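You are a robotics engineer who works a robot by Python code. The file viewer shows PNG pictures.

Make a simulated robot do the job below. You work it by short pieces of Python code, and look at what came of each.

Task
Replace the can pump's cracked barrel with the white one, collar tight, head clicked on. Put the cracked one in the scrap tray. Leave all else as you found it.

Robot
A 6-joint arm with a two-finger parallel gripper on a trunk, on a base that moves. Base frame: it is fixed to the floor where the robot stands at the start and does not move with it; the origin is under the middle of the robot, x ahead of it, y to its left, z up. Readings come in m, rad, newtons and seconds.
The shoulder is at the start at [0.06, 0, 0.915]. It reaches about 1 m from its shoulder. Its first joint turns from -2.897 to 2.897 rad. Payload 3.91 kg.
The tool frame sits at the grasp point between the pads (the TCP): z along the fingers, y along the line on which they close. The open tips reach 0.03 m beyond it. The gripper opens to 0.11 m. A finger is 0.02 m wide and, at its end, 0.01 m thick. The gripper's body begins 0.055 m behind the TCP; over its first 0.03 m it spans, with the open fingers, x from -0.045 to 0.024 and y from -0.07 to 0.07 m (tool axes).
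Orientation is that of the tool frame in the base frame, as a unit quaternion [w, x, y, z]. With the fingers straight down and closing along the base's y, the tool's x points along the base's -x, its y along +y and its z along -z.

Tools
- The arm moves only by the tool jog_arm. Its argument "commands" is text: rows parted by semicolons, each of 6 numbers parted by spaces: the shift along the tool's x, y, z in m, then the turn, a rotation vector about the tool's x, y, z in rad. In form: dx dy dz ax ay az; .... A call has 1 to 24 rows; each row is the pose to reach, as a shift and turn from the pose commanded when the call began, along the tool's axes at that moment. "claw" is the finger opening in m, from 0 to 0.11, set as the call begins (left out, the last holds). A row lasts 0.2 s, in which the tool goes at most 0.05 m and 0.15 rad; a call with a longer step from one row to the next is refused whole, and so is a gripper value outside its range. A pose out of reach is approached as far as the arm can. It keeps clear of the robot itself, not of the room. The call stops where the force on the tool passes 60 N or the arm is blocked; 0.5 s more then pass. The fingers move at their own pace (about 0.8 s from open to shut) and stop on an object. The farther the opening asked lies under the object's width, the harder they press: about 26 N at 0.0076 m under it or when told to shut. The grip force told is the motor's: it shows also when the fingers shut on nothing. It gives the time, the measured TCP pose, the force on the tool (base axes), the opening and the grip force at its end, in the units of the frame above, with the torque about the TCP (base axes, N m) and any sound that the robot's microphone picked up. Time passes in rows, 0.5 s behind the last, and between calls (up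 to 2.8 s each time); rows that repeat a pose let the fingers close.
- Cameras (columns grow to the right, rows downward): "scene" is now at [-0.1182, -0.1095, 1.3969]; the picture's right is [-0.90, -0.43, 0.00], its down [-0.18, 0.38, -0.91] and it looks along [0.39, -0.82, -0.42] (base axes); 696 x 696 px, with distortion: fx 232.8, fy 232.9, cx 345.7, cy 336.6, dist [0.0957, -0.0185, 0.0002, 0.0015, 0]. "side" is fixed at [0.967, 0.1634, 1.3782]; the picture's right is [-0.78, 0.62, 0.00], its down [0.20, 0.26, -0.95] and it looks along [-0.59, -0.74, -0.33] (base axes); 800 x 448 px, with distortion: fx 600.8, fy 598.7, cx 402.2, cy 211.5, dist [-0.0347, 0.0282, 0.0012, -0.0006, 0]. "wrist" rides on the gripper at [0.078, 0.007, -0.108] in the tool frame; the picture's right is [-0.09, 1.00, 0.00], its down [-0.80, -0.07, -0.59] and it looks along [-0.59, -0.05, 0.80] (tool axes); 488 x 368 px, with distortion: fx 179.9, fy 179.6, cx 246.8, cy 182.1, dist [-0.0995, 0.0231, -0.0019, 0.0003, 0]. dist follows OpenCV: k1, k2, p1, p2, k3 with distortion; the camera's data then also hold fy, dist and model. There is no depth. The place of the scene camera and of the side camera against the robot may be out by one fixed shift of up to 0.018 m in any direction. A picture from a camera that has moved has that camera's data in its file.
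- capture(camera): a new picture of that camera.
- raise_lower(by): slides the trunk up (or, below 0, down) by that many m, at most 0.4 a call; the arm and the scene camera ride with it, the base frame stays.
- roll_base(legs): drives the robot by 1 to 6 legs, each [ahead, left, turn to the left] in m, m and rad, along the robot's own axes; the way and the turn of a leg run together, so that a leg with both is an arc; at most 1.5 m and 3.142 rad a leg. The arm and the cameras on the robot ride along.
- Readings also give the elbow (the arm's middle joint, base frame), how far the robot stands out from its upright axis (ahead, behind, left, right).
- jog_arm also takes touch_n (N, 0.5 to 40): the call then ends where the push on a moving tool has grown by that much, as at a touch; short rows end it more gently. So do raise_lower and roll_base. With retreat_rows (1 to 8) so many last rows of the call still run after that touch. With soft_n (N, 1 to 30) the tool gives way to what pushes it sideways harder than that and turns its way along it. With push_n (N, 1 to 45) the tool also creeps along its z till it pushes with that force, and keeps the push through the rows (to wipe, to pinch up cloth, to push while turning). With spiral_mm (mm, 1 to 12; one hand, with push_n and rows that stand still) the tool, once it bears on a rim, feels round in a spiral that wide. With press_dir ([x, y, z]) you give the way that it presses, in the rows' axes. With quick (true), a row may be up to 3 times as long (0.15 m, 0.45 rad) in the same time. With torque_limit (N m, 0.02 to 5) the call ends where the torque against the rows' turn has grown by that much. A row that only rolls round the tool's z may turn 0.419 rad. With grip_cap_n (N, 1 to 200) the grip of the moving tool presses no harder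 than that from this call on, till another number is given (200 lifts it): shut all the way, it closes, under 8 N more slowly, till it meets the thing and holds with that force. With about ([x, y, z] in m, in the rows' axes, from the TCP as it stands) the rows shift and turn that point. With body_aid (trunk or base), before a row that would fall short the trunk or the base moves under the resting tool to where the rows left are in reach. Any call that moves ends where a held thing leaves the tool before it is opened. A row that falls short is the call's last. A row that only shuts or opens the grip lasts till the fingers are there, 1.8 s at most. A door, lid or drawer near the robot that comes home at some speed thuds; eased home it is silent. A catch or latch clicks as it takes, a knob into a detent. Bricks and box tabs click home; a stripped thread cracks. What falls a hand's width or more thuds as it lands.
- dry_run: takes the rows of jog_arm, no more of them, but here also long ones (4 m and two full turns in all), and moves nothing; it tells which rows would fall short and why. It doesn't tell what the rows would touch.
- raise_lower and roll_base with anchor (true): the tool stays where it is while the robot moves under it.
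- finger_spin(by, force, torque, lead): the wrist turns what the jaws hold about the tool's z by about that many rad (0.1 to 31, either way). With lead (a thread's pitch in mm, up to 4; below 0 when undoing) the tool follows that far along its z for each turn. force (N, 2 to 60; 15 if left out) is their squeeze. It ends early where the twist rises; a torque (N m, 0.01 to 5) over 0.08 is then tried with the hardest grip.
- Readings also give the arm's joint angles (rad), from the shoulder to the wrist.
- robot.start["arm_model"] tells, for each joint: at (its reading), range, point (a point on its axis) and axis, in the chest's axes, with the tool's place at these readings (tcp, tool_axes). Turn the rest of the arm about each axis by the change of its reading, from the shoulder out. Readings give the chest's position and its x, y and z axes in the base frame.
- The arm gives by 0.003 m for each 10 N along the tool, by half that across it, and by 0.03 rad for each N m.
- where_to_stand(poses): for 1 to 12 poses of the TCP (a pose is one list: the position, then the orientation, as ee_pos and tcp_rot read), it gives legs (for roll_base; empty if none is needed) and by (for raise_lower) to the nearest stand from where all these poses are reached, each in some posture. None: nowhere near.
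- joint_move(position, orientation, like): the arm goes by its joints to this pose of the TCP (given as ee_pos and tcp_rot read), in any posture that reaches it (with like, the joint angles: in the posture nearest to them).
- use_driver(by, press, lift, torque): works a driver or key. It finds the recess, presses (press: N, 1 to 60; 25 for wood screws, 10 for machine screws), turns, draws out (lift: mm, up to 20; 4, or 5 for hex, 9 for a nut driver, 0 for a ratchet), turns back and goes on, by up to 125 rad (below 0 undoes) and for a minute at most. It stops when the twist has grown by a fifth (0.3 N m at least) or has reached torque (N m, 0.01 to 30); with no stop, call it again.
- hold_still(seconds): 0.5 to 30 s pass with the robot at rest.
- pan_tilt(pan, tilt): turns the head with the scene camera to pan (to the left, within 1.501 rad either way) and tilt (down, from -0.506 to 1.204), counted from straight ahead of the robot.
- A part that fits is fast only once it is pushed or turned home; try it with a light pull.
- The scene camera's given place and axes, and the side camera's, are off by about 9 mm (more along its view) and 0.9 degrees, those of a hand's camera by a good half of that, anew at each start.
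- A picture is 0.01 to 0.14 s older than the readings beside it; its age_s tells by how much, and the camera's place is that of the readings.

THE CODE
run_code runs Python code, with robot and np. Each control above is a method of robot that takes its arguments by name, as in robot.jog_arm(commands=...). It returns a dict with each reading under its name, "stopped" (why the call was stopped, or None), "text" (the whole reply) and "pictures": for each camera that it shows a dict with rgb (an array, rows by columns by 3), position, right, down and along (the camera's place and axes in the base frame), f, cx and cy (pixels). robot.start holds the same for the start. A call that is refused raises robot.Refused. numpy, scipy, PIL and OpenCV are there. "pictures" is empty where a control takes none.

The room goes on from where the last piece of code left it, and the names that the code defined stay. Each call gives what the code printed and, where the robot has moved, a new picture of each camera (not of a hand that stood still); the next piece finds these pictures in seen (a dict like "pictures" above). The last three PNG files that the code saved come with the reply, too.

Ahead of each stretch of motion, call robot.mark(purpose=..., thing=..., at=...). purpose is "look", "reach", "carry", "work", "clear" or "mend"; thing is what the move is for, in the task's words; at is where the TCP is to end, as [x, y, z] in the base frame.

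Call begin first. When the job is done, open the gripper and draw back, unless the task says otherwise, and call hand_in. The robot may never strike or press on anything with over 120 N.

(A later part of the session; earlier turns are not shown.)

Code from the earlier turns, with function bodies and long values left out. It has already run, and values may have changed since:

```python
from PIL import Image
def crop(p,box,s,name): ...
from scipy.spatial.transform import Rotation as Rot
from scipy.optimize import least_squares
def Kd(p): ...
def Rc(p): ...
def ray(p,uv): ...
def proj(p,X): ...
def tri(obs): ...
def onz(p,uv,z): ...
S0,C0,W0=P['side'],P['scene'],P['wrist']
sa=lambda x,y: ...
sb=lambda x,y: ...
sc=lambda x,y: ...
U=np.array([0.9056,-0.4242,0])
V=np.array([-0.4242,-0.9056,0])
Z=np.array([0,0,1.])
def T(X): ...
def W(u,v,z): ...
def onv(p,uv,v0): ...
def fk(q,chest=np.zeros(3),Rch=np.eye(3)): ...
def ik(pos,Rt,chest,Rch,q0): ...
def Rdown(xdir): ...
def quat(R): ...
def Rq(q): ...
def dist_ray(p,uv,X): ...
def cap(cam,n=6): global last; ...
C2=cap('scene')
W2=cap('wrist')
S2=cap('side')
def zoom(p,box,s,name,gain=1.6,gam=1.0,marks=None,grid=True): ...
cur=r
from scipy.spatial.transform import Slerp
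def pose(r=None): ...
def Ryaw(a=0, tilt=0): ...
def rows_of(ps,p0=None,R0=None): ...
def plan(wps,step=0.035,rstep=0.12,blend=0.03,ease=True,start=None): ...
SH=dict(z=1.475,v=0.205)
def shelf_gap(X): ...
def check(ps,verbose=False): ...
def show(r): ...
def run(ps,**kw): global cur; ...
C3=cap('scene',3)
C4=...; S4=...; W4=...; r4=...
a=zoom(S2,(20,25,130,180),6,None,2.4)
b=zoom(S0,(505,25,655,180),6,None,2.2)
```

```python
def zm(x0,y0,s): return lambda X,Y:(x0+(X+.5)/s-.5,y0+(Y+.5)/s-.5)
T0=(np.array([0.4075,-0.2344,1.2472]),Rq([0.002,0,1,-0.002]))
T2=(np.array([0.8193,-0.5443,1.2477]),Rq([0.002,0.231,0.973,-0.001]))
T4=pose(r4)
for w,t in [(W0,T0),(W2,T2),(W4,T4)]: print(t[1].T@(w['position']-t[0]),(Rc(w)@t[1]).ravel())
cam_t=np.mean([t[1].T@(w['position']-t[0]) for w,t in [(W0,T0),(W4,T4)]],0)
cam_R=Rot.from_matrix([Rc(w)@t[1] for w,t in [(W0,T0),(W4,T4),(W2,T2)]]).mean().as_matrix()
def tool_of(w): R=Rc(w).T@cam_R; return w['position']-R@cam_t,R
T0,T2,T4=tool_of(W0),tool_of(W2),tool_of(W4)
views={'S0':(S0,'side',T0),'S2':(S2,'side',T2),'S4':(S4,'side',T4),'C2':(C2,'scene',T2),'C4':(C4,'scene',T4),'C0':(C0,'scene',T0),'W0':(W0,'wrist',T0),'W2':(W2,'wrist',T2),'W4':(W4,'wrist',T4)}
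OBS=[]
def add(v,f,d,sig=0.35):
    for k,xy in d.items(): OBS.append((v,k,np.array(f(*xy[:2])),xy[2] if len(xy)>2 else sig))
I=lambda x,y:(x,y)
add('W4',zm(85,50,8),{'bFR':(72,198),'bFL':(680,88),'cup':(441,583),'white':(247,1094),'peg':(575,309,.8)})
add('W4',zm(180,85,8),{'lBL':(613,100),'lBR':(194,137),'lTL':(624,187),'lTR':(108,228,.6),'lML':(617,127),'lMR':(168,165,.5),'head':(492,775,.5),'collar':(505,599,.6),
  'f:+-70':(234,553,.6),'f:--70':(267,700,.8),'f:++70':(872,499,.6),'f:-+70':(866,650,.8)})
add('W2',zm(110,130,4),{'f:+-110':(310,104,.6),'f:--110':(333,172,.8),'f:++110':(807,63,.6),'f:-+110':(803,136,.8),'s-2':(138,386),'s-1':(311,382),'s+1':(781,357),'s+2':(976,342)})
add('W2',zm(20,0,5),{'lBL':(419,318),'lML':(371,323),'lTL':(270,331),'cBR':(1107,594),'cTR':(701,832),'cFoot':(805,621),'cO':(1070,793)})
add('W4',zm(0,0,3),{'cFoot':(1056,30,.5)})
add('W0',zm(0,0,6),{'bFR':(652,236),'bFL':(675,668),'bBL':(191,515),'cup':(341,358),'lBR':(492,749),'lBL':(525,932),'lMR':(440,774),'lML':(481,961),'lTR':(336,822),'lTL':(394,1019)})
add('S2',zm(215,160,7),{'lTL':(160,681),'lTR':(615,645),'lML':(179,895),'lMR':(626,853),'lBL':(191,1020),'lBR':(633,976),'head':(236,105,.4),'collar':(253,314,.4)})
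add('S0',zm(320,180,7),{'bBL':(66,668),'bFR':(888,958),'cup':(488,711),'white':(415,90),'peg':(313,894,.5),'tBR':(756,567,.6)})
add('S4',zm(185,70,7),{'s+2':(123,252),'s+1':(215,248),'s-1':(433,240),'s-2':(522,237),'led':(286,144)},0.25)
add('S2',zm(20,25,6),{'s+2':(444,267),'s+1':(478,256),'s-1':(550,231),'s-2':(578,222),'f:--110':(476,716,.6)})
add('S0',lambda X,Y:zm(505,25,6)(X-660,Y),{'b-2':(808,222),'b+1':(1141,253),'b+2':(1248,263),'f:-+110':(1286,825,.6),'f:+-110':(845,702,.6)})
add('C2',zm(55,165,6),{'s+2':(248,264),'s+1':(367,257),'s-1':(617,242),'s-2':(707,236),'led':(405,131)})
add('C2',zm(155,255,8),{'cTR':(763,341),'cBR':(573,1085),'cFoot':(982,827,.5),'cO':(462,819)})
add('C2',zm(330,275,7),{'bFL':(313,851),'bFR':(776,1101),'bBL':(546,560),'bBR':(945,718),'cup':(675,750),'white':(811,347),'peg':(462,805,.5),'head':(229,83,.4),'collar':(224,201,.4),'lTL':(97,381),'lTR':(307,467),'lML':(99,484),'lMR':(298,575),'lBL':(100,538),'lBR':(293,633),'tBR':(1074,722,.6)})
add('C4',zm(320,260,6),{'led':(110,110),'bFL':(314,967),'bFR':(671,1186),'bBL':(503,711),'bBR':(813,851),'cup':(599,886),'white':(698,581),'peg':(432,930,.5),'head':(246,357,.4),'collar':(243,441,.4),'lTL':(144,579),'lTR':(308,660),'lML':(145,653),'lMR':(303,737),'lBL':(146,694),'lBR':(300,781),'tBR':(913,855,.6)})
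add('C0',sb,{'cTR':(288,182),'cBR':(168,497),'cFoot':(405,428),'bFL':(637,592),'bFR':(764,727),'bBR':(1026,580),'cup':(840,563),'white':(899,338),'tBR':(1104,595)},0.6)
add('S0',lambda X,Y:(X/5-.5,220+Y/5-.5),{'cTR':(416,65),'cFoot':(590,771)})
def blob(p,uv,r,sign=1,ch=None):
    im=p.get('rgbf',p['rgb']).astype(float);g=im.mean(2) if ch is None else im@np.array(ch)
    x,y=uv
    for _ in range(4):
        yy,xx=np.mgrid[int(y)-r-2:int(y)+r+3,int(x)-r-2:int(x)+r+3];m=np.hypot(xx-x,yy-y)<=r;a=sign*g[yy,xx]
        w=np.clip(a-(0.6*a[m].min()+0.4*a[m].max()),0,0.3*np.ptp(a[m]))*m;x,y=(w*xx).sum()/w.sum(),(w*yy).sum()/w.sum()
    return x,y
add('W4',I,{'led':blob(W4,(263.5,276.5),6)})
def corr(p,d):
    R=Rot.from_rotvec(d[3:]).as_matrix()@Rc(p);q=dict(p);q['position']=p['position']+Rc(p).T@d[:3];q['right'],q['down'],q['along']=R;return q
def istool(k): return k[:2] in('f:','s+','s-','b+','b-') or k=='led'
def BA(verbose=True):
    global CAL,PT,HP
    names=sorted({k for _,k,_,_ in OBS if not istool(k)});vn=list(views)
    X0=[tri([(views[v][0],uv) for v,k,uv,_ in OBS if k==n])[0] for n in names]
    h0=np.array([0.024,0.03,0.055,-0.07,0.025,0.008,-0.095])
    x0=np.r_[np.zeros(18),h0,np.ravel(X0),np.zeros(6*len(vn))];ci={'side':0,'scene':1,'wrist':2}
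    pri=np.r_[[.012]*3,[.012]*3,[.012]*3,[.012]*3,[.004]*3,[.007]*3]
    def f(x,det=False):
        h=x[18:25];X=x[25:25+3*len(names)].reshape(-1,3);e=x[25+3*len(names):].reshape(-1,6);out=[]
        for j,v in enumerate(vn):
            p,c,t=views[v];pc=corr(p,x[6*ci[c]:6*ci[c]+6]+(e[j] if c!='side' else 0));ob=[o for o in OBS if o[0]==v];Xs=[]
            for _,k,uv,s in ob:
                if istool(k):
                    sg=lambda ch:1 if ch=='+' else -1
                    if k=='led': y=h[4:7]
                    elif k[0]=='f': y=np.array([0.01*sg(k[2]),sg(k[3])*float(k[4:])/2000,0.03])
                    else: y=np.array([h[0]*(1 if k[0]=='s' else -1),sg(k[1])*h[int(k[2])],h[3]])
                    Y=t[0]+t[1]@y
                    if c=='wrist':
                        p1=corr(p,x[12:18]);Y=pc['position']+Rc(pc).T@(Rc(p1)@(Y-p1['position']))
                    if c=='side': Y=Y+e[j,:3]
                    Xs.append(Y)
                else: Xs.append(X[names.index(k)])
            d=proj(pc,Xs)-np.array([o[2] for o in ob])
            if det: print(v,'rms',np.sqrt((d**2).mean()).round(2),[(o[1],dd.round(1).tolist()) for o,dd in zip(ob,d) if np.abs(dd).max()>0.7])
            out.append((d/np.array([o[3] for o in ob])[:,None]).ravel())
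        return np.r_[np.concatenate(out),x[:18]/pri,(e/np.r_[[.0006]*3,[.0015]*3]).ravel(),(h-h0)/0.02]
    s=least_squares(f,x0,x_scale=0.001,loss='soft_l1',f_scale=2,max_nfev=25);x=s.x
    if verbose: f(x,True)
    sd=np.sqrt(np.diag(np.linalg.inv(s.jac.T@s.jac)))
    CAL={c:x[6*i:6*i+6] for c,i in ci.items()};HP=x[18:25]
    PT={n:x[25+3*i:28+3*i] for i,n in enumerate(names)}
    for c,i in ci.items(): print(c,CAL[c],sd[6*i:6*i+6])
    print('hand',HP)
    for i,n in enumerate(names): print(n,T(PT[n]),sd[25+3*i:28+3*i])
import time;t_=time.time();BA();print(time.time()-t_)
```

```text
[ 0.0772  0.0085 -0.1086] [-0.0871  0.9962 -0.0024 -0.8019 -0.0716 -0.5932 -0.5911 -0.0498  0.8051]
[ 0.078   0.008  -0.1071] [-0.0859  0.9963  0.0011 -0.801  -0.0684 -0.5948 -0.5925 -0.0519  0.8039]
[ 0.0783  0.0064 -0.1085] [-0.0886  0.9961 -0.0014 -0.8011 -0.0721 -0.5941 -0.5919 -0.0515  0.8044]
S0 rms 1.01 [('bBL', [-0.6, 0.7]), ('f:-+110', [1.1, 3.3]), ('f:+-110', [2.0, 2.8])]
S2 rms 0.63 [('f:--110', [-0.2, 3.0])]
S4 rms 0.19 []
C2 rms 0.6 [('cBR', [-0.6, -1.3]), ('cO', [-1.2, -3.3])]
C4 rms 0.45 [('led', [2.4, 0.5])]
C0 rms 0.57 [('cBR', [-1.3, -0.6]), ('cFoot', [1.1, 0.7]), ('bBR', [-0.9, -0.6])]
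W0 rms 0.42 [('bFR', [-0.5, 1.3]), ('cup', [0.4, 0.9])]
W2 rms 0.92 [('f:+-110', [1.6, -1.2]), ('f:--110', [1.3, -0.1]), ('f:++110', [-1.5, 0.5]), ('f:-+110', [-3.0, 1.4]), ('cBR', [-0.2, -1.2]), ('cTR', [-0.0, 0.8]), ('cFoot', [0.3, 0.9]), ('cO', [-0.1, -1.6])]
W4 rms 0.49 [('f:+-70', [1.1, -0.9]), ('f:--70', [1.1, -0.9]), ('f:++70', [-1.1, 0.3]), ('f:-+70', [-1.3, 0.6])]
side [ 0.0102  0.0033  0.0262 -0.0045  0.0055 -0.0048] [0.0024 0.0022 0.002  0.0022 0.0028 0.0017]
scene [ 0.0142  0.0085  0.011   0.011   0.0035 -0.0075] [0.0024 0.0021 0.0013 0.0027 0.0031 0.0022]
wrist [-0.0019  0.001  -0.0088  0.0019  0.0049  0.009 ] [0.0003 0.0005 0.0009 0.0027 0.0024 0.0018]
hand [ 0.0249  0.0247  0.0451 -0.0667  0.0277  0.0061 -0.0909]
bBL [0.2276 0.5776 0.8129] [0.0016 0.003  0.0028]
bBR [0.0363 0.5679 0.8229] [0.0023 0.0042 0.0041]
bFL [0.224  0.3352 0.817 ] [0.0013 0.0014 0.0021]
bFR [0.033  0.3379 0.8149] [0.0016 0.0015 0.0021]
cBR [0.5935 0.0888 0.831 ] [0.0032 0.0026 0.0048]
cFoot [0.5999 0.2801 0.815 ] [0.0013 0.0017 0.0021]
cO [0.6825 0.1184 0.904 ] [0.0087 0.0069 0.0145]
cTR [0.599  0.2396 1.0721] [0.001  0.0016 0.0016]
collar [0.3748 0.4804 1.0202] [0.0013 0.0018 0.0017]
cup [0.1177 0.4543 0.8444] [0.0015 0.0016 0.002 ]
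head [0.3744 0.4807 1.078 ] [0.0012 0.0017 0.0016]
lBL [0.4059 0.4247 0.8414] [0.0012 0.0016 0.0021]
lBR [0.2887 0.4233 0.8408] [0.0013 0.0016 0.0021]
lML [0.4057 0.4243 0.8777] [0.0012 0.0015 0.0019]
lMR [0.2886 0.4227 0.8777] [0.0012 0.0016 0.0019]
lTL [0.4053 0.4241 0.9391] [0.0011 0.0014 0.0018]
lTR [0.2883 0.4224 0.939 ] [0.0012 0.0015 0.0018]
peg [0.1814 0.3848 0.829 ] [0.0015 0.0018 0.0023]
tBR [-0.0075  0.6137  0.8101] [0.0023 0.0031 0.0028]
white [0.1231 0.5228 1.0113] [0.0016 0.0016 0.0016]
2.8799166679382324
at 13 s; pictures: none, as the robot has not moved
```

```python
def BA(verbose=True):
    global CAL,PT,HP,EV
    names=sorted({k for _,k,_,_ in OBS if not istool(k)});vn=list(views)
    X0=[tri([(views[v][0],uv) for v,k,uv,_ in OBS if k==n])[0] for n in names]
    h0=np.array([0.024,0.025,0.045,-0.067,0.027,0.006,-0.09,0.01,0,0.028]);hs=np.array([.002,.02,.02,.02,.02,.02,.02,.001,.0005,.003]);n0=28
    x0=np.r_[np.zeros(18),h0,np.ravel(X0),np.zeros(6*len(vn))];ci={'side':0,'scene':1,'wrist':2}
    pri=np.r_[[.012]*3,[.012]*3,[.012]*3,[.012]*3,[.004]*3,[.007]*3]
    def f(x,det=False):
        x=x+x0
        h=x[18:n0];X=x[n0:n0+3*len(names)].reshape(-1,3);e=x[n0+3*len(names):].reshape(-1,6);out=[]
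        for j,v in enumerate(vn):
            p,c,t=views[v];pc=corr(p,x[6*ci[c]:6*ci[c]+6]+(e[j] if c!='side' else 0));ob=[o for o in OBS if o[0]==v];Xs=[]
            for _,k,uv,s in ob:
                if istool(k):
                    sg=lambda ch:1 if ch=='+' else -1
                    if k=='led': y=h[4:7]
                    elif k[0]=='f': y=np.array([h[7]*sg(k[2]),sg(k[3])*(float(k[4:])/2000+h[8]),h[9]])
                    else: y=np.array([h[0]*(1 if k[0]=='s' else -1),sg(k[1])*h[int(k[2])],h[3]])
                    Y=t[0]+t[1]@y
                    if c=='wrist':
                        p1=corr(p,x[12:18]);Y=pc['position']+Rc(pc).T@(Rc(p1)@(Y-p1['position']))
                    if c=='side': Y=Y+e[j,:3]
                    Xs.append(Y)
                else: Xs.append(X[names.index(k)])
            d=proj(pc,Xs)-np.array([o[2] for o in ob])
            if det: print(v,'rms',np.sqrt((d**2).mean()).round(2),e[j],[(o[1],dd.round(1).tolist()) for o,dd in zip(ob,d) if np.abs(dd).max()>0.7])
            out.append((d/np.array([o[3] for o in ob])[:,None]).ravel())
        return np.r_[np.concatenate(out),x[:18]/pri,(e/np.r_[[.0006]*3,[.0015]*3]).ravel(),(h-h0)/hs]
    s=least_squares(f,np.zeros(len(x0)),method='lm');x=s.x+x0
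    if verbose: f(s.x,True)
    sd=np.sqrt(np.diag(np.linalg.inv(s.jac.T@s.jac)))
    CAL={c:x[6*i:6*i+6] for c,i in ci.items()};HP=x[18:n0]
    PT={n:x[n0+3*i:n0+3+3*i] for i,n in enumerate(names)}
    for c,i in ci.items(): print(c,CAL[c],sd[6*i:6*i+6])
    print('hand',HP,'cost',s.cost,len(s.fun)-len(x))
    for i,n in enumerate(names): print(n,T(PT[n]),sd[n0+3*i:n0+3+3*i])
BA()
```

```text
S0 rms 0.13 [-0.      0.     -0.0001  0.      0.      0.    ] []
S2 rms 0.14 [-0.0002  0.0001 -0.0002  0.      0.      0.    ] []
S4 rms 0.06 [ 0.0003 -0.0001 -0.0001  0.      0.      0.    ] []
C2 rms 0.15 [-0.0001 -0.0001  0.0001 -0.0009 -0.0005 -0.0006] []
C4 rms 0.11 [ 0.0001 -0.0001  0.0001 -0.0005 -0.0001 -0.0004] []
C0 rms 0.44 [-0.      0.0002 -0.0002  0.0016  0.0006  0.0008] [('cBR', [-0.7, 0.9]), ('cFoot', [0.8, 0.3]), ('bFR', [-0.2, 0.8])]
W0 rms 0.18 [-0.0001  0.0001 -0.      0.0001  0.0004  0.0004] []
W2 rms 0.32 [ 0.0002 -0.0002 -0.0004 -0.001   0.0004 -0.0009] [('f:-+110', [-1.2, 0.8])]
W4 rms 0.22 [ 0.0001  0.0002  0.      0.0006 -0.0002  0.0006] []
side [ 0.002   0.0076  0.0173 -0.0052 -0.009  -0.0005] [0.0014 0.0025 0.0013 0.0015 0.0015 0.0012]
scene [ 0.018   0.0122  0.0016  0.0153 -0.0023 -0.0087] [0.0019 0.0025 0.0015 0.0022 0.0024 0.0017]
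wrist [-0.0009  0.0012 -0.0078  0.0021  0.0127  0.0021] [0.0002 0.0014 0.0018 0.0018 0.0015 0.0013]
hand [ 0.0233  0.0251  0.0458 -0.0652  0.0252  0.0065 -0.0894  0.0097  0.0007  0.029 ] cost 37.48105230549111 192
bBL [0.2156 0.5773 0.8082] [0.001  0.0019 0.0028]
bBR [0.0226 0.5762 0.8112] [0.0016 0.0032 0.0038]
bFL [0.2151 0.3377 0.8076] [0.0008 0.0009 0.0026]
bFR [0.0213 0.3383 0.8075] [0.0009 0.0009 0.0025]
cBR [0.6045 0.0927 0.8037] [0.0016 0.0015 0.0034]
cFoot [0.5972 0.2849 0.8042] [0.0008 0.0012 0.0025]
cO [0.7091 0.1273 0.8626] [0.0022 0.0022 0.0038]
cTR [0.5991 0.2448 1.0641] [0.0006 0.0012 0.0024]
collar [0.3687 0.4882 1.012 ] [0.0008 0.0014 0.0025]
cup [0.1065 0.4571 0.8367] [0.0009 0.001  0.0025]
head [0.3686 0.4886 1.0707] [0.0008 0.0012 0.0025]
lBL [0.3996 0.4305 0.831 ] [0.0007 0.0011 0.0025]
lBR [0.2802 0.4277 0.8317] [0.0008 0.001  0.0025]
lML [0.3996 0.4301 0.868 ] [0.0007 0.001  0.0025]
lMR [0.2805 0.4272 0.8691] [0.0008 0.0011 0.0025]
lTL [0.3995 0.43   0.9302] [0.0007 0.0009 0.0024]
lTR [0.2806 0.4269 0.9311] [0.0007 0.001  0.0025]
peg [0.1713 0.3877 0.8203] [0.0011 0.0014 0.0027]
tBR [-0.0226  0.6182  0.802 ] [0.0018 0.0026 0.0031]
white [0.1118 0.5275 1.0059] [0.001  0.001  0.0024]
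at 13 s; pictures: none, as the robot has not moved
```

```python
def cc(p,c): return corr(p,CAL[c])
print([T(onv(cc(C3,'scene'),uv,0.225)) for uv in [(300,190),(500,198),(690,202)]])
tgt=W(0.3686,0.4886,1.080)
robot.mark(purpose="reach",thing="the pump head",at=list(tgt))
ps=plan([(W(0.3686,0.485,1.12),Ryaw()),(tgt,Ryaw())],step=0.025);check(ps)
run(ps,claw=0.056)
W5=cap('wrist');S5=cap('side');C5=cap('scene');r5=cur
zoom(W5,(150,30,340,215),6,'a.png',1.6)
zoom(S5,(200,105,300,235),7,'b.png',2.2)
zoom(W5,(0,0,200,215),5,'c.png',1.6)
```

```text
[array([0.3277, 0.225 , 1.454 ]), array([0.0435, 0.225 , 1.4548]), array([-0.0757,  0.225 ,  1.4541])]
rows 6 shelf gap 0.057 ik err 0.0 q end [ 1.1734  0.9935  0.      0.5108 -0.0005  1.636   0.3698]
t 15.0 stopped None uvz [0.3667 0.4883 1.0847] rot [ 0.0002  0.0072 -0.0011] F [-0.8999  0.2007  0.8   ] M [-0.0048  0.0133  0.05  ] open 0.0558 0.0 trunk [-0.45, 0.09] q7 0.368
   >> joints allow a turn about the tool's z of: [2.618, -3.316]
at 15 s; pictures: scene, wrist, side, a.png, b.png, c.png
```

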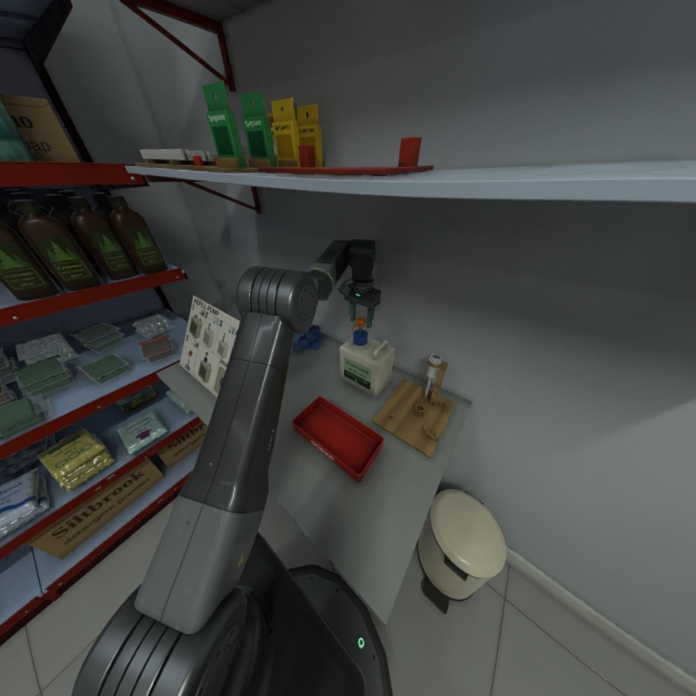

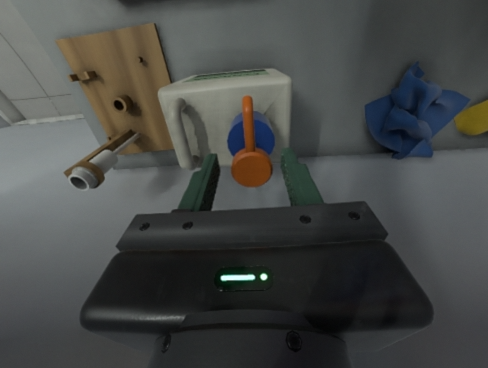

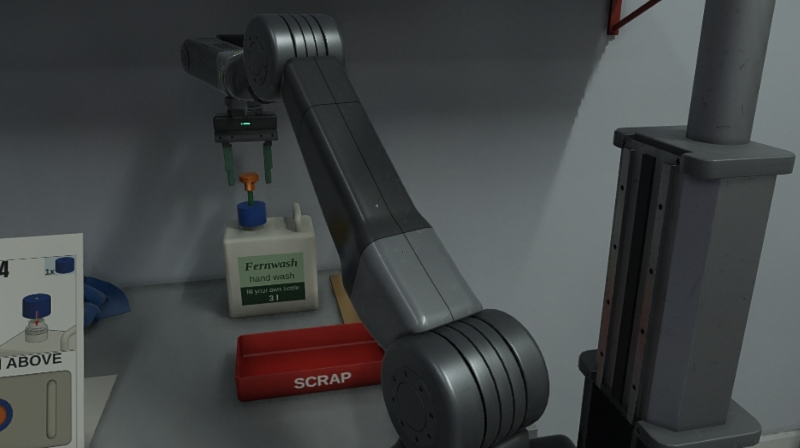

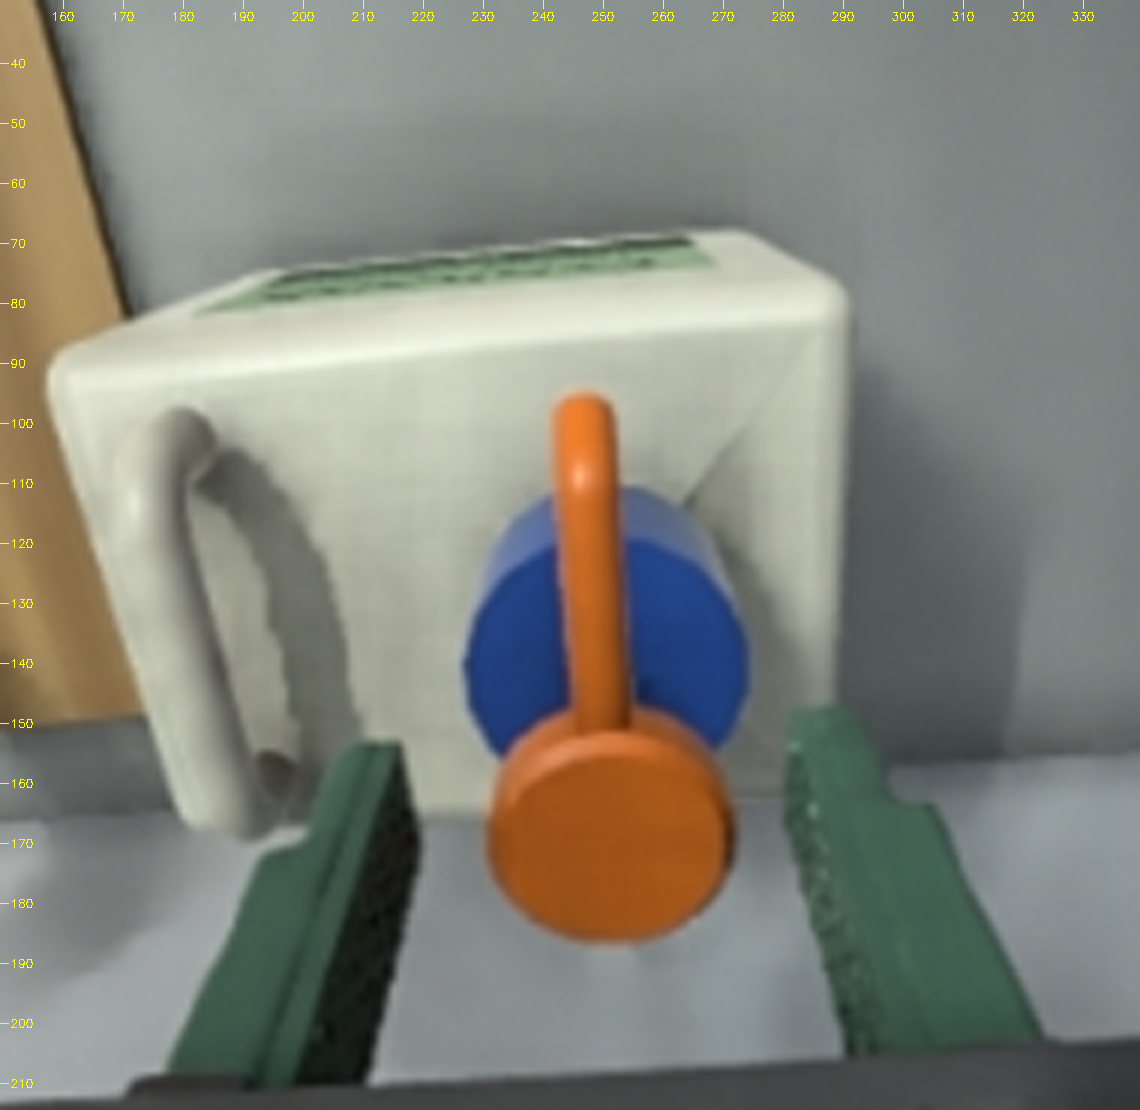

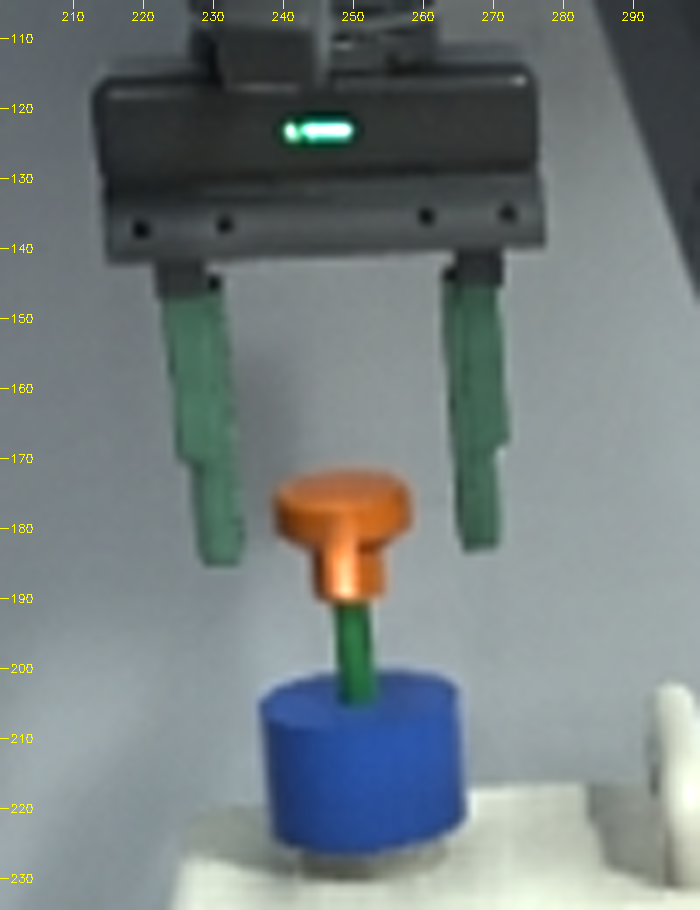

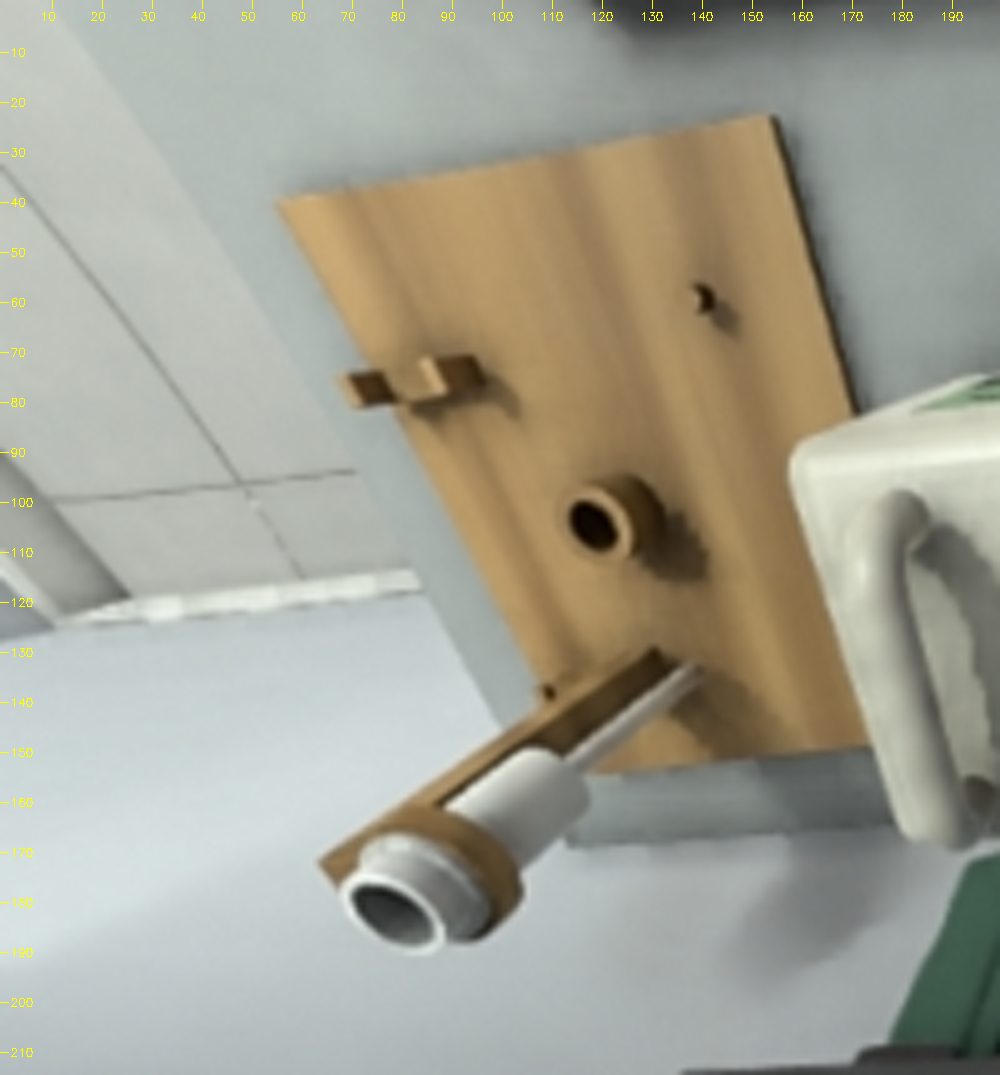

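```python
SH['z']=1.452;SH['v']=0.215
def pt(t): return T(t[0]),Rot.from_matrix(t[1]@Ryaw().T).as_rotvec()@np.c_[U,V,Z]
print('W4',pt(tool_of(W4)),pt(pose(r4)))
print('W5',pt(tool_of(W5)),pt(pose(r5)))
print('seen',pt(tool_of(seen['wrist'])))
W5b=cap('wrist');print('W5b',pt(tool_of(W5b)),np.abs(W5b['rgbf']-W5['rgbf']).mean(),np.abs(W5b['rgbf']-W5['rgbf']).max())
q=r5['joint angles'];p,R,_=fk(q,np.array(r5['chest position']),np.array(r5['chest axes']).T);print('fk',pt((p,R)))
print(robot.dry_run(commands='0 0 0 0 0 0'))
```

```text
W4 (array([0.3854, 0.427 , 1.1503]), array([-0.0014, -0.005 , -0.0025])) (array([0.3865, 0.4276, 1.1503]), array([-0.0012, -0.0055, -0.0011]))
W5 (array([0.3673, 0.4886, 1.0845]), array([ 0.0009,  0.0049, -0.0031])) (array([0.3667, 0.4883, 1.0847]), array([ 0.0002,  0.0072, -0.0011]))
seen (array([0.3673, 0.4886, 1.0845]), array([ 0.0009,  0.0049, -0.0031]))
W5b (array([0.3673, 0.4886, 1.0845]), array([ 0.0009,  0.0049, -0.0031])) 2.4690135 8.6666565
fk (array([0.3666, 0.4896, 1.0861]), array([-0.0007,  0.0063, -0.0023]))
{'stopped': None, 'text': 'every row is in reach', 'every row is in reach': '', 'pictures': {}}
at 15 s; pictures: scene, wrist, side
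```

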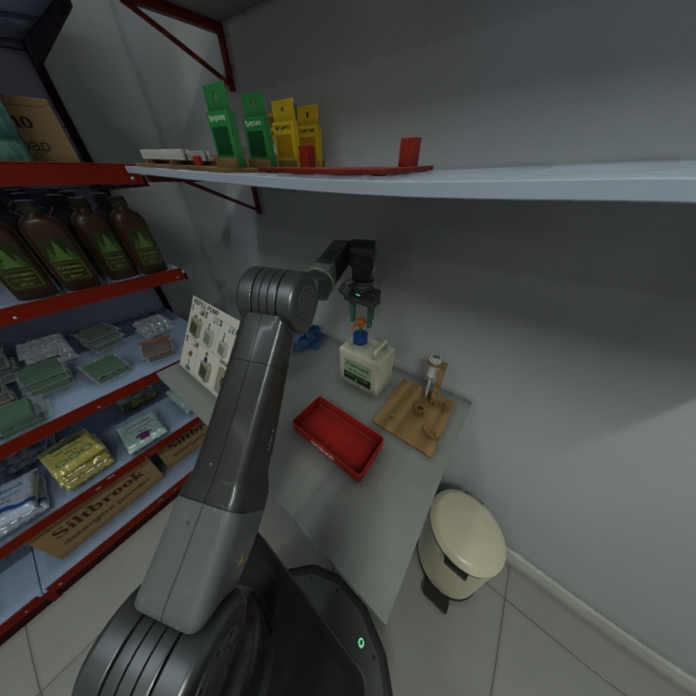

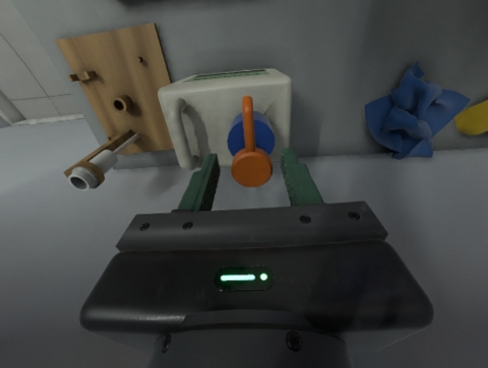

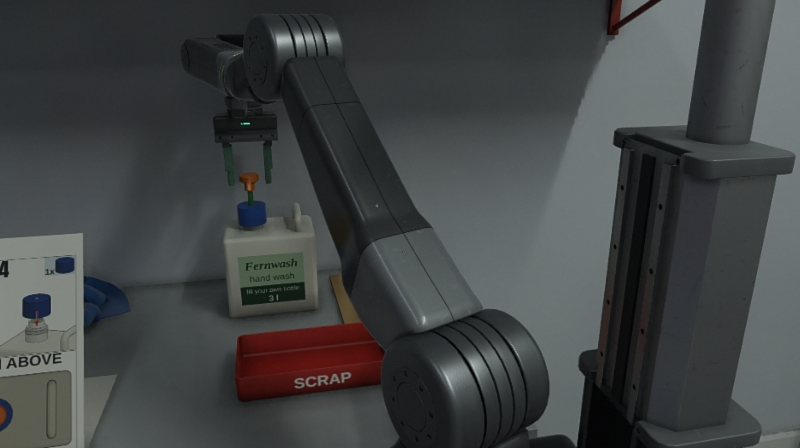

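```python
def avgpose(*ts): return np.mean([t[0] for t in ts],0),Rot.from_matrix([t[1] for t in ts]).mean().as_matrix()
T5=avgpose(tool_of(W5),pose(r5))
views.update({'W5':(W5,'wrist',tool_of(W5)),'S5':(S5,'side',T5)})
add('W5',zm(0,0,5),{'bFR':(274,203),'bFL':(770,114),'cup':(593,523),'white':(393,913),'peg':(690,301,.7)})
add('W5',zm(150,30,6),{'head':(609,847,.5),'collar':(607,659,.7),'lTL':(719,265,.6),'lBL':(693,237,.6),'f:+-55.8':(401,742,.6),'f:--55.8':(423,846,.8),'f:++55.8':(788,707,.6),'f:-+55.8':(783,815,.8)})
add('S5',zm(200,105,7),{'s+2':(141,229),'s+1':(225,224),'s-1':(426,216),'s-2':(508,213),'led':(291,131)},0.25)
BA(False)
def intool(w,uv,z):
    p,R=tool_of(w);o,v=ray(cc(w,'wrist'),uv);o=R.T@(o-p);v=R.T@v;return o+v*(z-o[2])/v[2]
t=tool_of(W5);print('head in tool',t[1].T@(PT['head']-t[0]),'collar',t[1].T@(PT['collar']-t[0]))
def circ(c,r,ax=Z,n=60):
    ax=np.array(ax,float);ax/=np.linalg.norm(ax);e1=np.cross(V,ax);e1/=np.linalg.norm(e1);e2=np.cross(ax,e1);a=np.linspace(0,2*np.pi,n,endpoint=False)
    return c+r*(np.outer(np.cos(a),e1)+np.outer(np.sin(a),e2))
H=PT['head'];Cc=PT['collar']
mod=np.vstack([circ(H-Z*0.002,0.018),circ(H-Z*0.010,0.018),circ(H-Z*0.029,0.0095,n=30),circ(Cc,0.026),circ(Cc-Z*0.037,0.026),circ(Cc,0.005,n=20)])
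zoom(W5,(200,80,310,200),8,'a.png',1.6,marks=proj(cc(W5,'wrist'),mod))
zoom(S5,(220,160,280,235),14,'b.png',2.0,marks=proj(cc(S5,'side'),mod))
```

```text
side [ 0.0019  0.0081  0.0172 -0.006  -0.009  -0.0009] [0.0013 0.0024 0.0013 0.0012 0.0013 0.0011]
scene [ 0.018   0.0126  0.0016  0.0144 -0.0026 -0.0083] [0.0019 0.0025 0.0015 0.0021 0.0024 0.0016]
wrist [-0.0008  0.0012 -0.0078  0.0025  0.0135  0.0019] [0.0002 0.0014 0.0018 0.0017 0.0014 0.0013]
hand [ 0.0232  0.0251  0.0458 -0.0652  0.0249  0.0066 -0.0893  0.0096  0.0008  0.029 ] cost 46.79018508334249 228
bBL [0.2155 0.5779 0.8086] [0.0009 0.0018 0.0027]
bBR [0.0226 0.5768 0.8117] [0.0015 0.0032 0.0037]
bFL [0.2152 0.3384 0.8074] [0.0007 0.0007 0.0025]
bFR [0.0212 0.3389 0.8078] [0.0007 0.0007 0.0024]
cBR [0.605  0.0934 0.8034] [0.0015 0.0015 0.0034]
cFoot [0.5975 0.2857 0.8042] [0.0007 0.0011 0.0025]
cO [0.7097 0.1279 0.8623] [0.0022 0.0021 0.0038]
cTR [0.5993 0.2452 1.0643] [0.0005 0.0011 0.0024]
collar [0.3687 0.4874 1.0128] [0.0006 0.001  0.0025]
cup [0.1066 0.4573 0.837 ] [0.0007 0.0008 0.0024]
head [0.3685 0.4898 1.0709] [0.0006 0.0009 0.0024]
lBL [0.3999 0.4313 0.8312] [0.0006 0.0009 0.0025]
lBR [0.2802 0.4283 0.832 ] [0.0007 0.0009 0.0025]
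lML [0.3997 0.4307 0.8682] [0.0006 0.0009 0.0025]
lMR [0.2805 0.4277 0.8694] [0.0007 0.001  0.0025]
lTL [0.3996 0.4307 0.9304] [0.0005 0.0007 0.0024]
lTR [0.2806 0.4274 0.9314] [0.0006 0.001  0.0024]
peg [0.1712 0.3887 0.8204] [0.0009 0.0009 0.0026]
tBR [-0.0227  0.6187  0.8024] [0.0017 0.0025 0.003 ]
white [0.1117 0.5275 1.0064] [0.0008 0.0007 0.0024]
head in tool [-0.0012  0.0012  0.0136] collar [0.0011 0.0011 0.0717]
at 15 s; pictures: a.png, b.png
```

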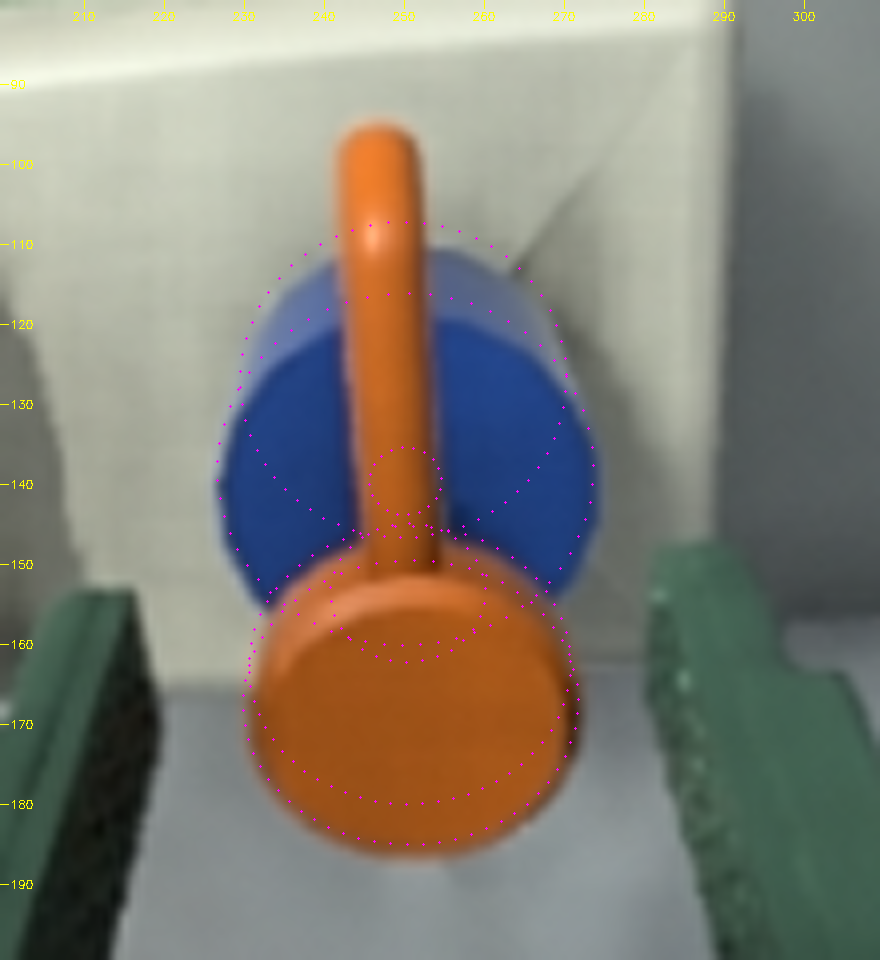

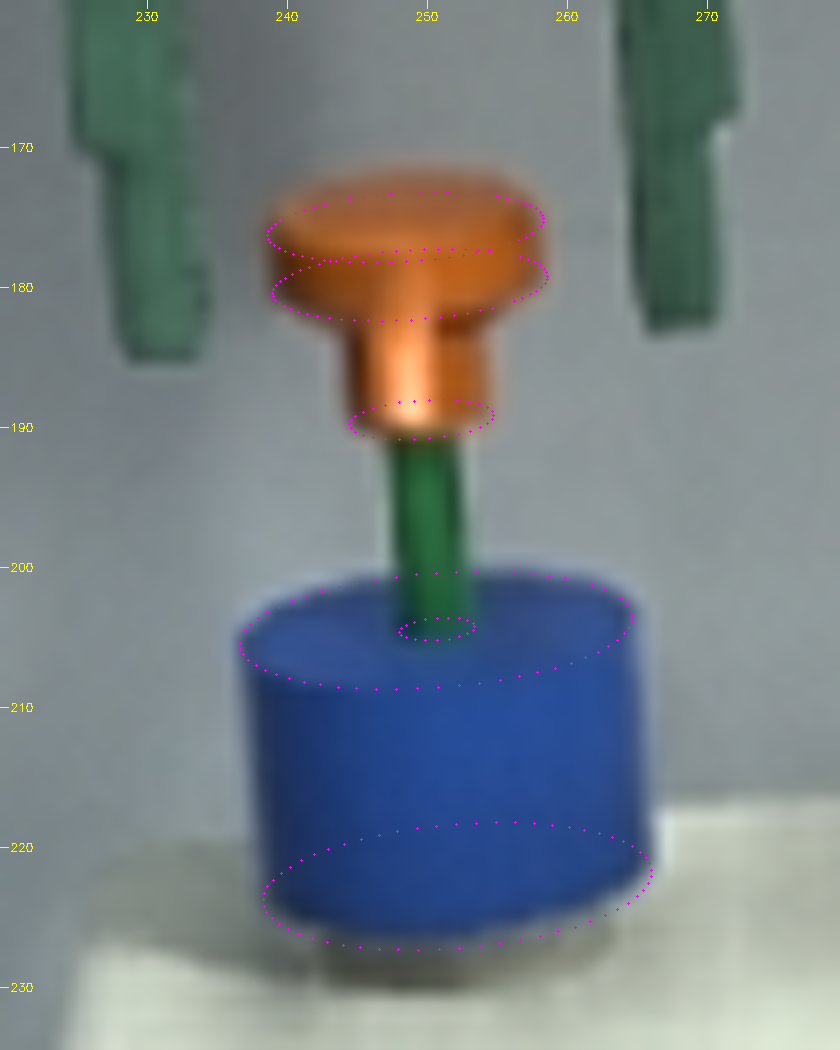

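```python
from scipy.ndimage import map_coordinates,gaussian_filter1d
def cpt(c,r,a,ax=Z):
    ax=np.array(ax,float);ax=ax/np.linalg.norm(ax);e1=np.cross(V,ax);e1/=np.linalg.norm(e1);e2=np.cross(ax,e1)
    return c+r*(np.outer(np.cos(a),e1)+np.outer(np.sin(a),e2))
def edge_at(p,x,n,w,ch=None):
    im=p.get('rgbf',p['rgb']).astype(float);s=np.arange(-w-1,w+1.01,0.1);xy=x+np.outer(s,n)
    pr=np.array([map_coordinates(im[max(int(x[1])-12,0):int(x[1])+13,max(int(x[0])-12,0):int(x[0])+13,k],[xy[:,1]-max(int(x[1])-12,0),xy[:,0]-max(int(x[0])-12,0)],order=3,mode='nearest') for k in range(3)])
    d=gaussian_filter1d(pr,4,axis=1,order=1);g=np.linalg.norm(d,axis=0) if ch is None else np.array(ch)@d
    g[np.abs(s)>w]=-9;i=g.argmax();return xy[i],g[i]*10,abs(s[i])<w-0.15
def cedges(p,c,r,arcs,w=2.0,ch=None,gmin=3,ax=Z):
    a=np.radians(np.concatenate([np.arange(a0,a1+1e-6,6) for a0,a1 in arcs]));x=proj(p,cpt(c,r,a,ax));t=proj(p,cpt(c,r,a+.01,ax))-x;n=np.c_[t[:,1],-t[:,0]];n/=np.linalg.norm(n,axis=1)[:,None]
    n*=np.sign(((x-proj(p,c))*n).sum(1))[:,None]
    o=[edge_at(p,xx,nn,w,ch) for xx,nn in zip(x,n)];return np.array([e for e,g,ok in o if ok and g>gmin])
def cres(p,c,r,E,ax=Z):
    a=np.linspace(0,2*np.pi,361);x=proj(p,cpt(c,r,a,ax));i=np.linalg.norm(E[:,None]-x[None,:-1],axis=2).argmin(1);t=x[i+1]-x[i];n=np.c_[t[:,1],-t[:,0]]/np.linalg.norm(t,axis=1)[:,None]
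    return ((E-x[i])*n).sum(1)
def cfit(items,c,r,freez=True,freer=True,ws=(2.5,1.5,1.2),ax=Z):
    c=np.array(c,float)
    for w in ws:
        Es=[cedges(it[0],c,r,it[1],w,it[2] if len(it)>2 else None,ax=ax) for it in items]
        f=lambda x:np.r_[np.concatenate([cres(it[0],c+x[:3]*1e-3,r+x[3]*1e-3,E,ax) for it,E in zip(items,Es)]),x[2]*(0.001 if freez else 1e3),x[3]*(0.001 if freer else 1e3)]
        s=least_squares(f,np.zeros(4),loss='soft_l1',f_scale=0.3,diff_step=None);c=c+s.x[:3]*1e-3;r+=s.x[3]*1e-3
    print('circle',T(c),'r',round(r,4),'rms',np.sqrt((s.fun**2).mean()).round(2),[len(E) for E in Es]);return c,r
w4,w5,s5=cc(W4,'wrist'),cc(W5,'wrist'),cc(S5,'side')
c0=W(0.3687,0.4905,1.012)
cfit([(w5,[(-65,35),(145,245)])],c0,0.0255,False)
cfit([(w4,[(-80,40),(140,235)])],c0,0.0255,False)
Cc,Cr=cfit([(w5,[(-65,35),(145,245)]),(w4,[(-80,40),(140,235)]),(s5,[(0,65),(115,180)])],c0,0.0255)
cfit([(w5,[(0,180)])],W(0.3686,0.4905,1.069),0.0175,False)
cfit([(w4,[(0,180)])],W(0.3686,0.4905,1.069),0.0175,False)
cfit([(w5,[(-70,-30),(210,250)])],W(0.3686,0.4905,1.0605),0.0175,False,False)
cfit([(w5,[(0,180)]),(w4,[(0,180)]),(s5,[(0,180)])],W(0.3686,0.4905,1.069),0.0175)
```

```text
circle [0.3688 0.4912 1.012 ] r 0.0266 rms 0.15 [34]
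circle [0.3684 0.489  1.012 ] r 0.0265 rms 0.12 [35]
circle [0.3687 0.4909 1.0118] r 0.0265 rms 0.36 [34, 35, 22]
circle [0.3689 0.4918 1.069 ] r 0.0181 rms 0.13 [31]
circle [0.3683 0.4894 1.069 ] r 0.0181 rms 0.16 [31]
circle [0.3689 0.4906 1.0605] r 0.0175 rms 0.13 [14]
circle [0.3689 0.4903 1.0714] r 0.0176 rms 0.45 [31, 20, 29]
at 15 s; pictures: none, as the robot has not moved
```

```python
def go(p,R=None,n=1,**kw):
    p0,R0=pose();R=R0 if R is None else R
    sl=Slerp([0,1],Rot.from_matrix([R0,R]))
    return run([(p0+(p-p0)*k/n,sl(k/n).as_matrix()) for k in range(1,n+1)],**kw)
def rel(du=0,dv=0,dz=0,n=1,**kw): return go(pose()[0]+du*U+dv*V+dz*Z,None,n,**kw)
def grip(w,**kw):
    global cur
    cur=robot.jog_arm(commands='0 0 0 0 0 0',claw=w,**kw);show(cur);return cur
robot.mark(purpose="reach",thing="the pump head",at=list(W(0.3687,0.4905,1.081)))
go(W(0.3686,0.4905,1.081),Ryaw(),claw=0.044)
grip(0.0)
rg_head=cur
W6=cap('wrist');S6=cap('side')
zoom(W6,(200,80,310,200),7,'a.png',1.6)
```

```text
t 15.6 stopped None uvz [0.3687 0.4917 1.0794] rot [-0.0017 -0.0011  0.0061] F [-0.8575  0.2912  0.2   ] M [0.0085 0.0181 0.01  ] open 0.044 0.0 trunk [-0.45, 0.09] q7 0.361
   >> joints allow a turn about the tool's z of: [2.618, -3.316]
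t 16.6 stopped None uvz [0.37  0.49  1.079] rot [ 0.0011 -0.0017  0.0061] F [-0.1811  0.0848  0.5   ] M [-0.0127 -0.0272 -0.03  ] open 0.0346 26.1 trunk [-0.45, 0.09] q7 0.361
   >> mean force: [-0.14, -0.03, 0.31]
   >> joints allow a turn about the tool's z of: [2.618, -3.316]
at 17 s; pictures: scene, wrist, side, a.png
```

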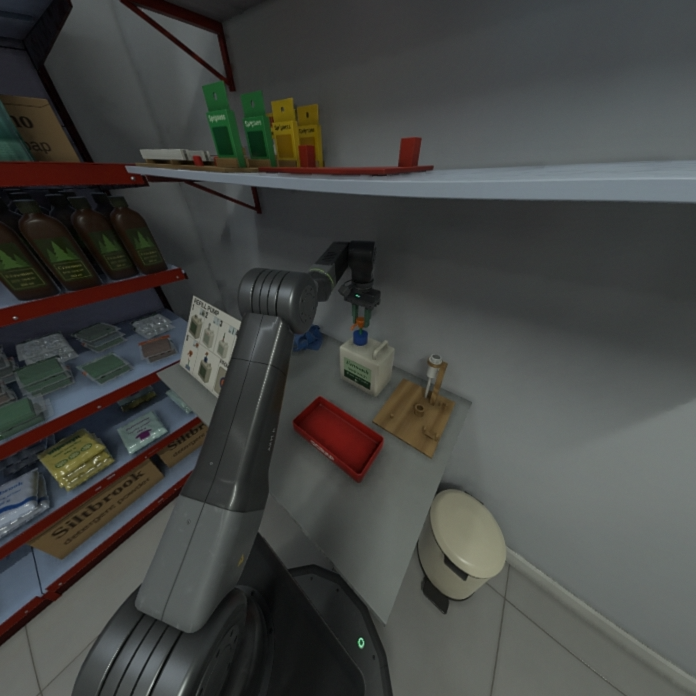

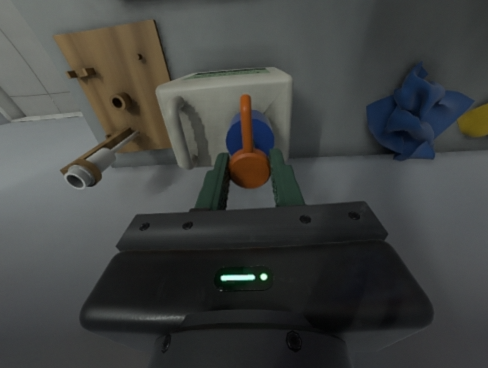

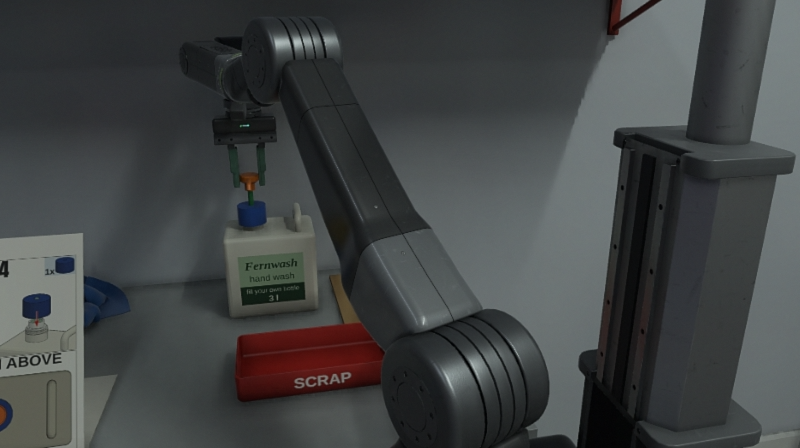

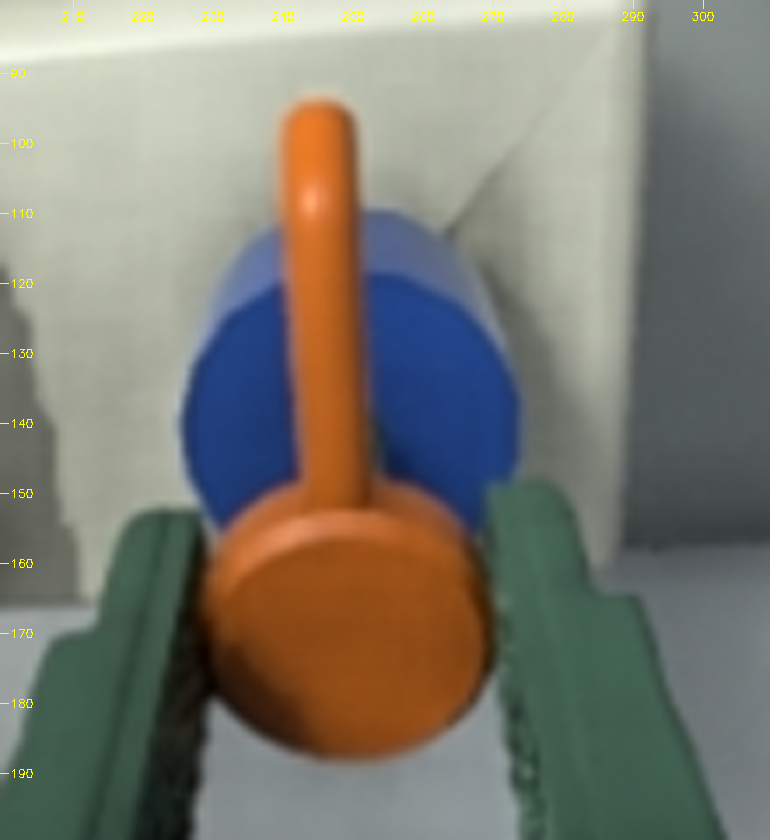

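```python
print(pt(tool_of(W6)))
w6=cc(W6,'wrist')
cfit([(w6,[(-65,35),(145,245)])],c0,0.0255,False)
hc6,_=cfit([(w6,[(30,130)])],W(0.3686,0.4905,1.069),0.018,False,False)
t=tool_of(W6);print(t[1].T@(hc6-t[0]))
robot.mark(purpose="work",thing="the pump head",at=list(W(0.369,0.4905,1.111)))
rel(dz=0.032,n=8,touch_n=25)
W7=cap('wrist');S7=cap('side')
zoom(W7,(200,80,310,200),7,'a.png',1.6)
zoom(S7,(215,130,325,325),5,'b.png',2.0)
```

```text
(array([0.3689, 0.4899, 1.0787]), array([-0.0018, -0.0032,  0.0057]))
circle [0.369  0.4893 1.012 ] r 0.0262 rms 0.16 [32]
circle [0.369 0.49  1.069] r 0.018 rms 0.07 [17]
[-0.0001  0.0001  0.0097]
t 18.6 stopped None uvz [0.3712 0.4937 1.1113] rot [ 0.0011 -0.0017  0.0061] F [ 0.3141 -0.0367 -0.2   ] M [-0.0127 -0.0272 -0.01  ] open 0.0346 26.1 trunk [-0.45, 0.09] q7 0.361
   >> joints allow a turn about the tool's z of: [2.618, -3.316]
   >> heard: pop
at 19 s; pictures: scene, wrist, side, a.png, b.png
```

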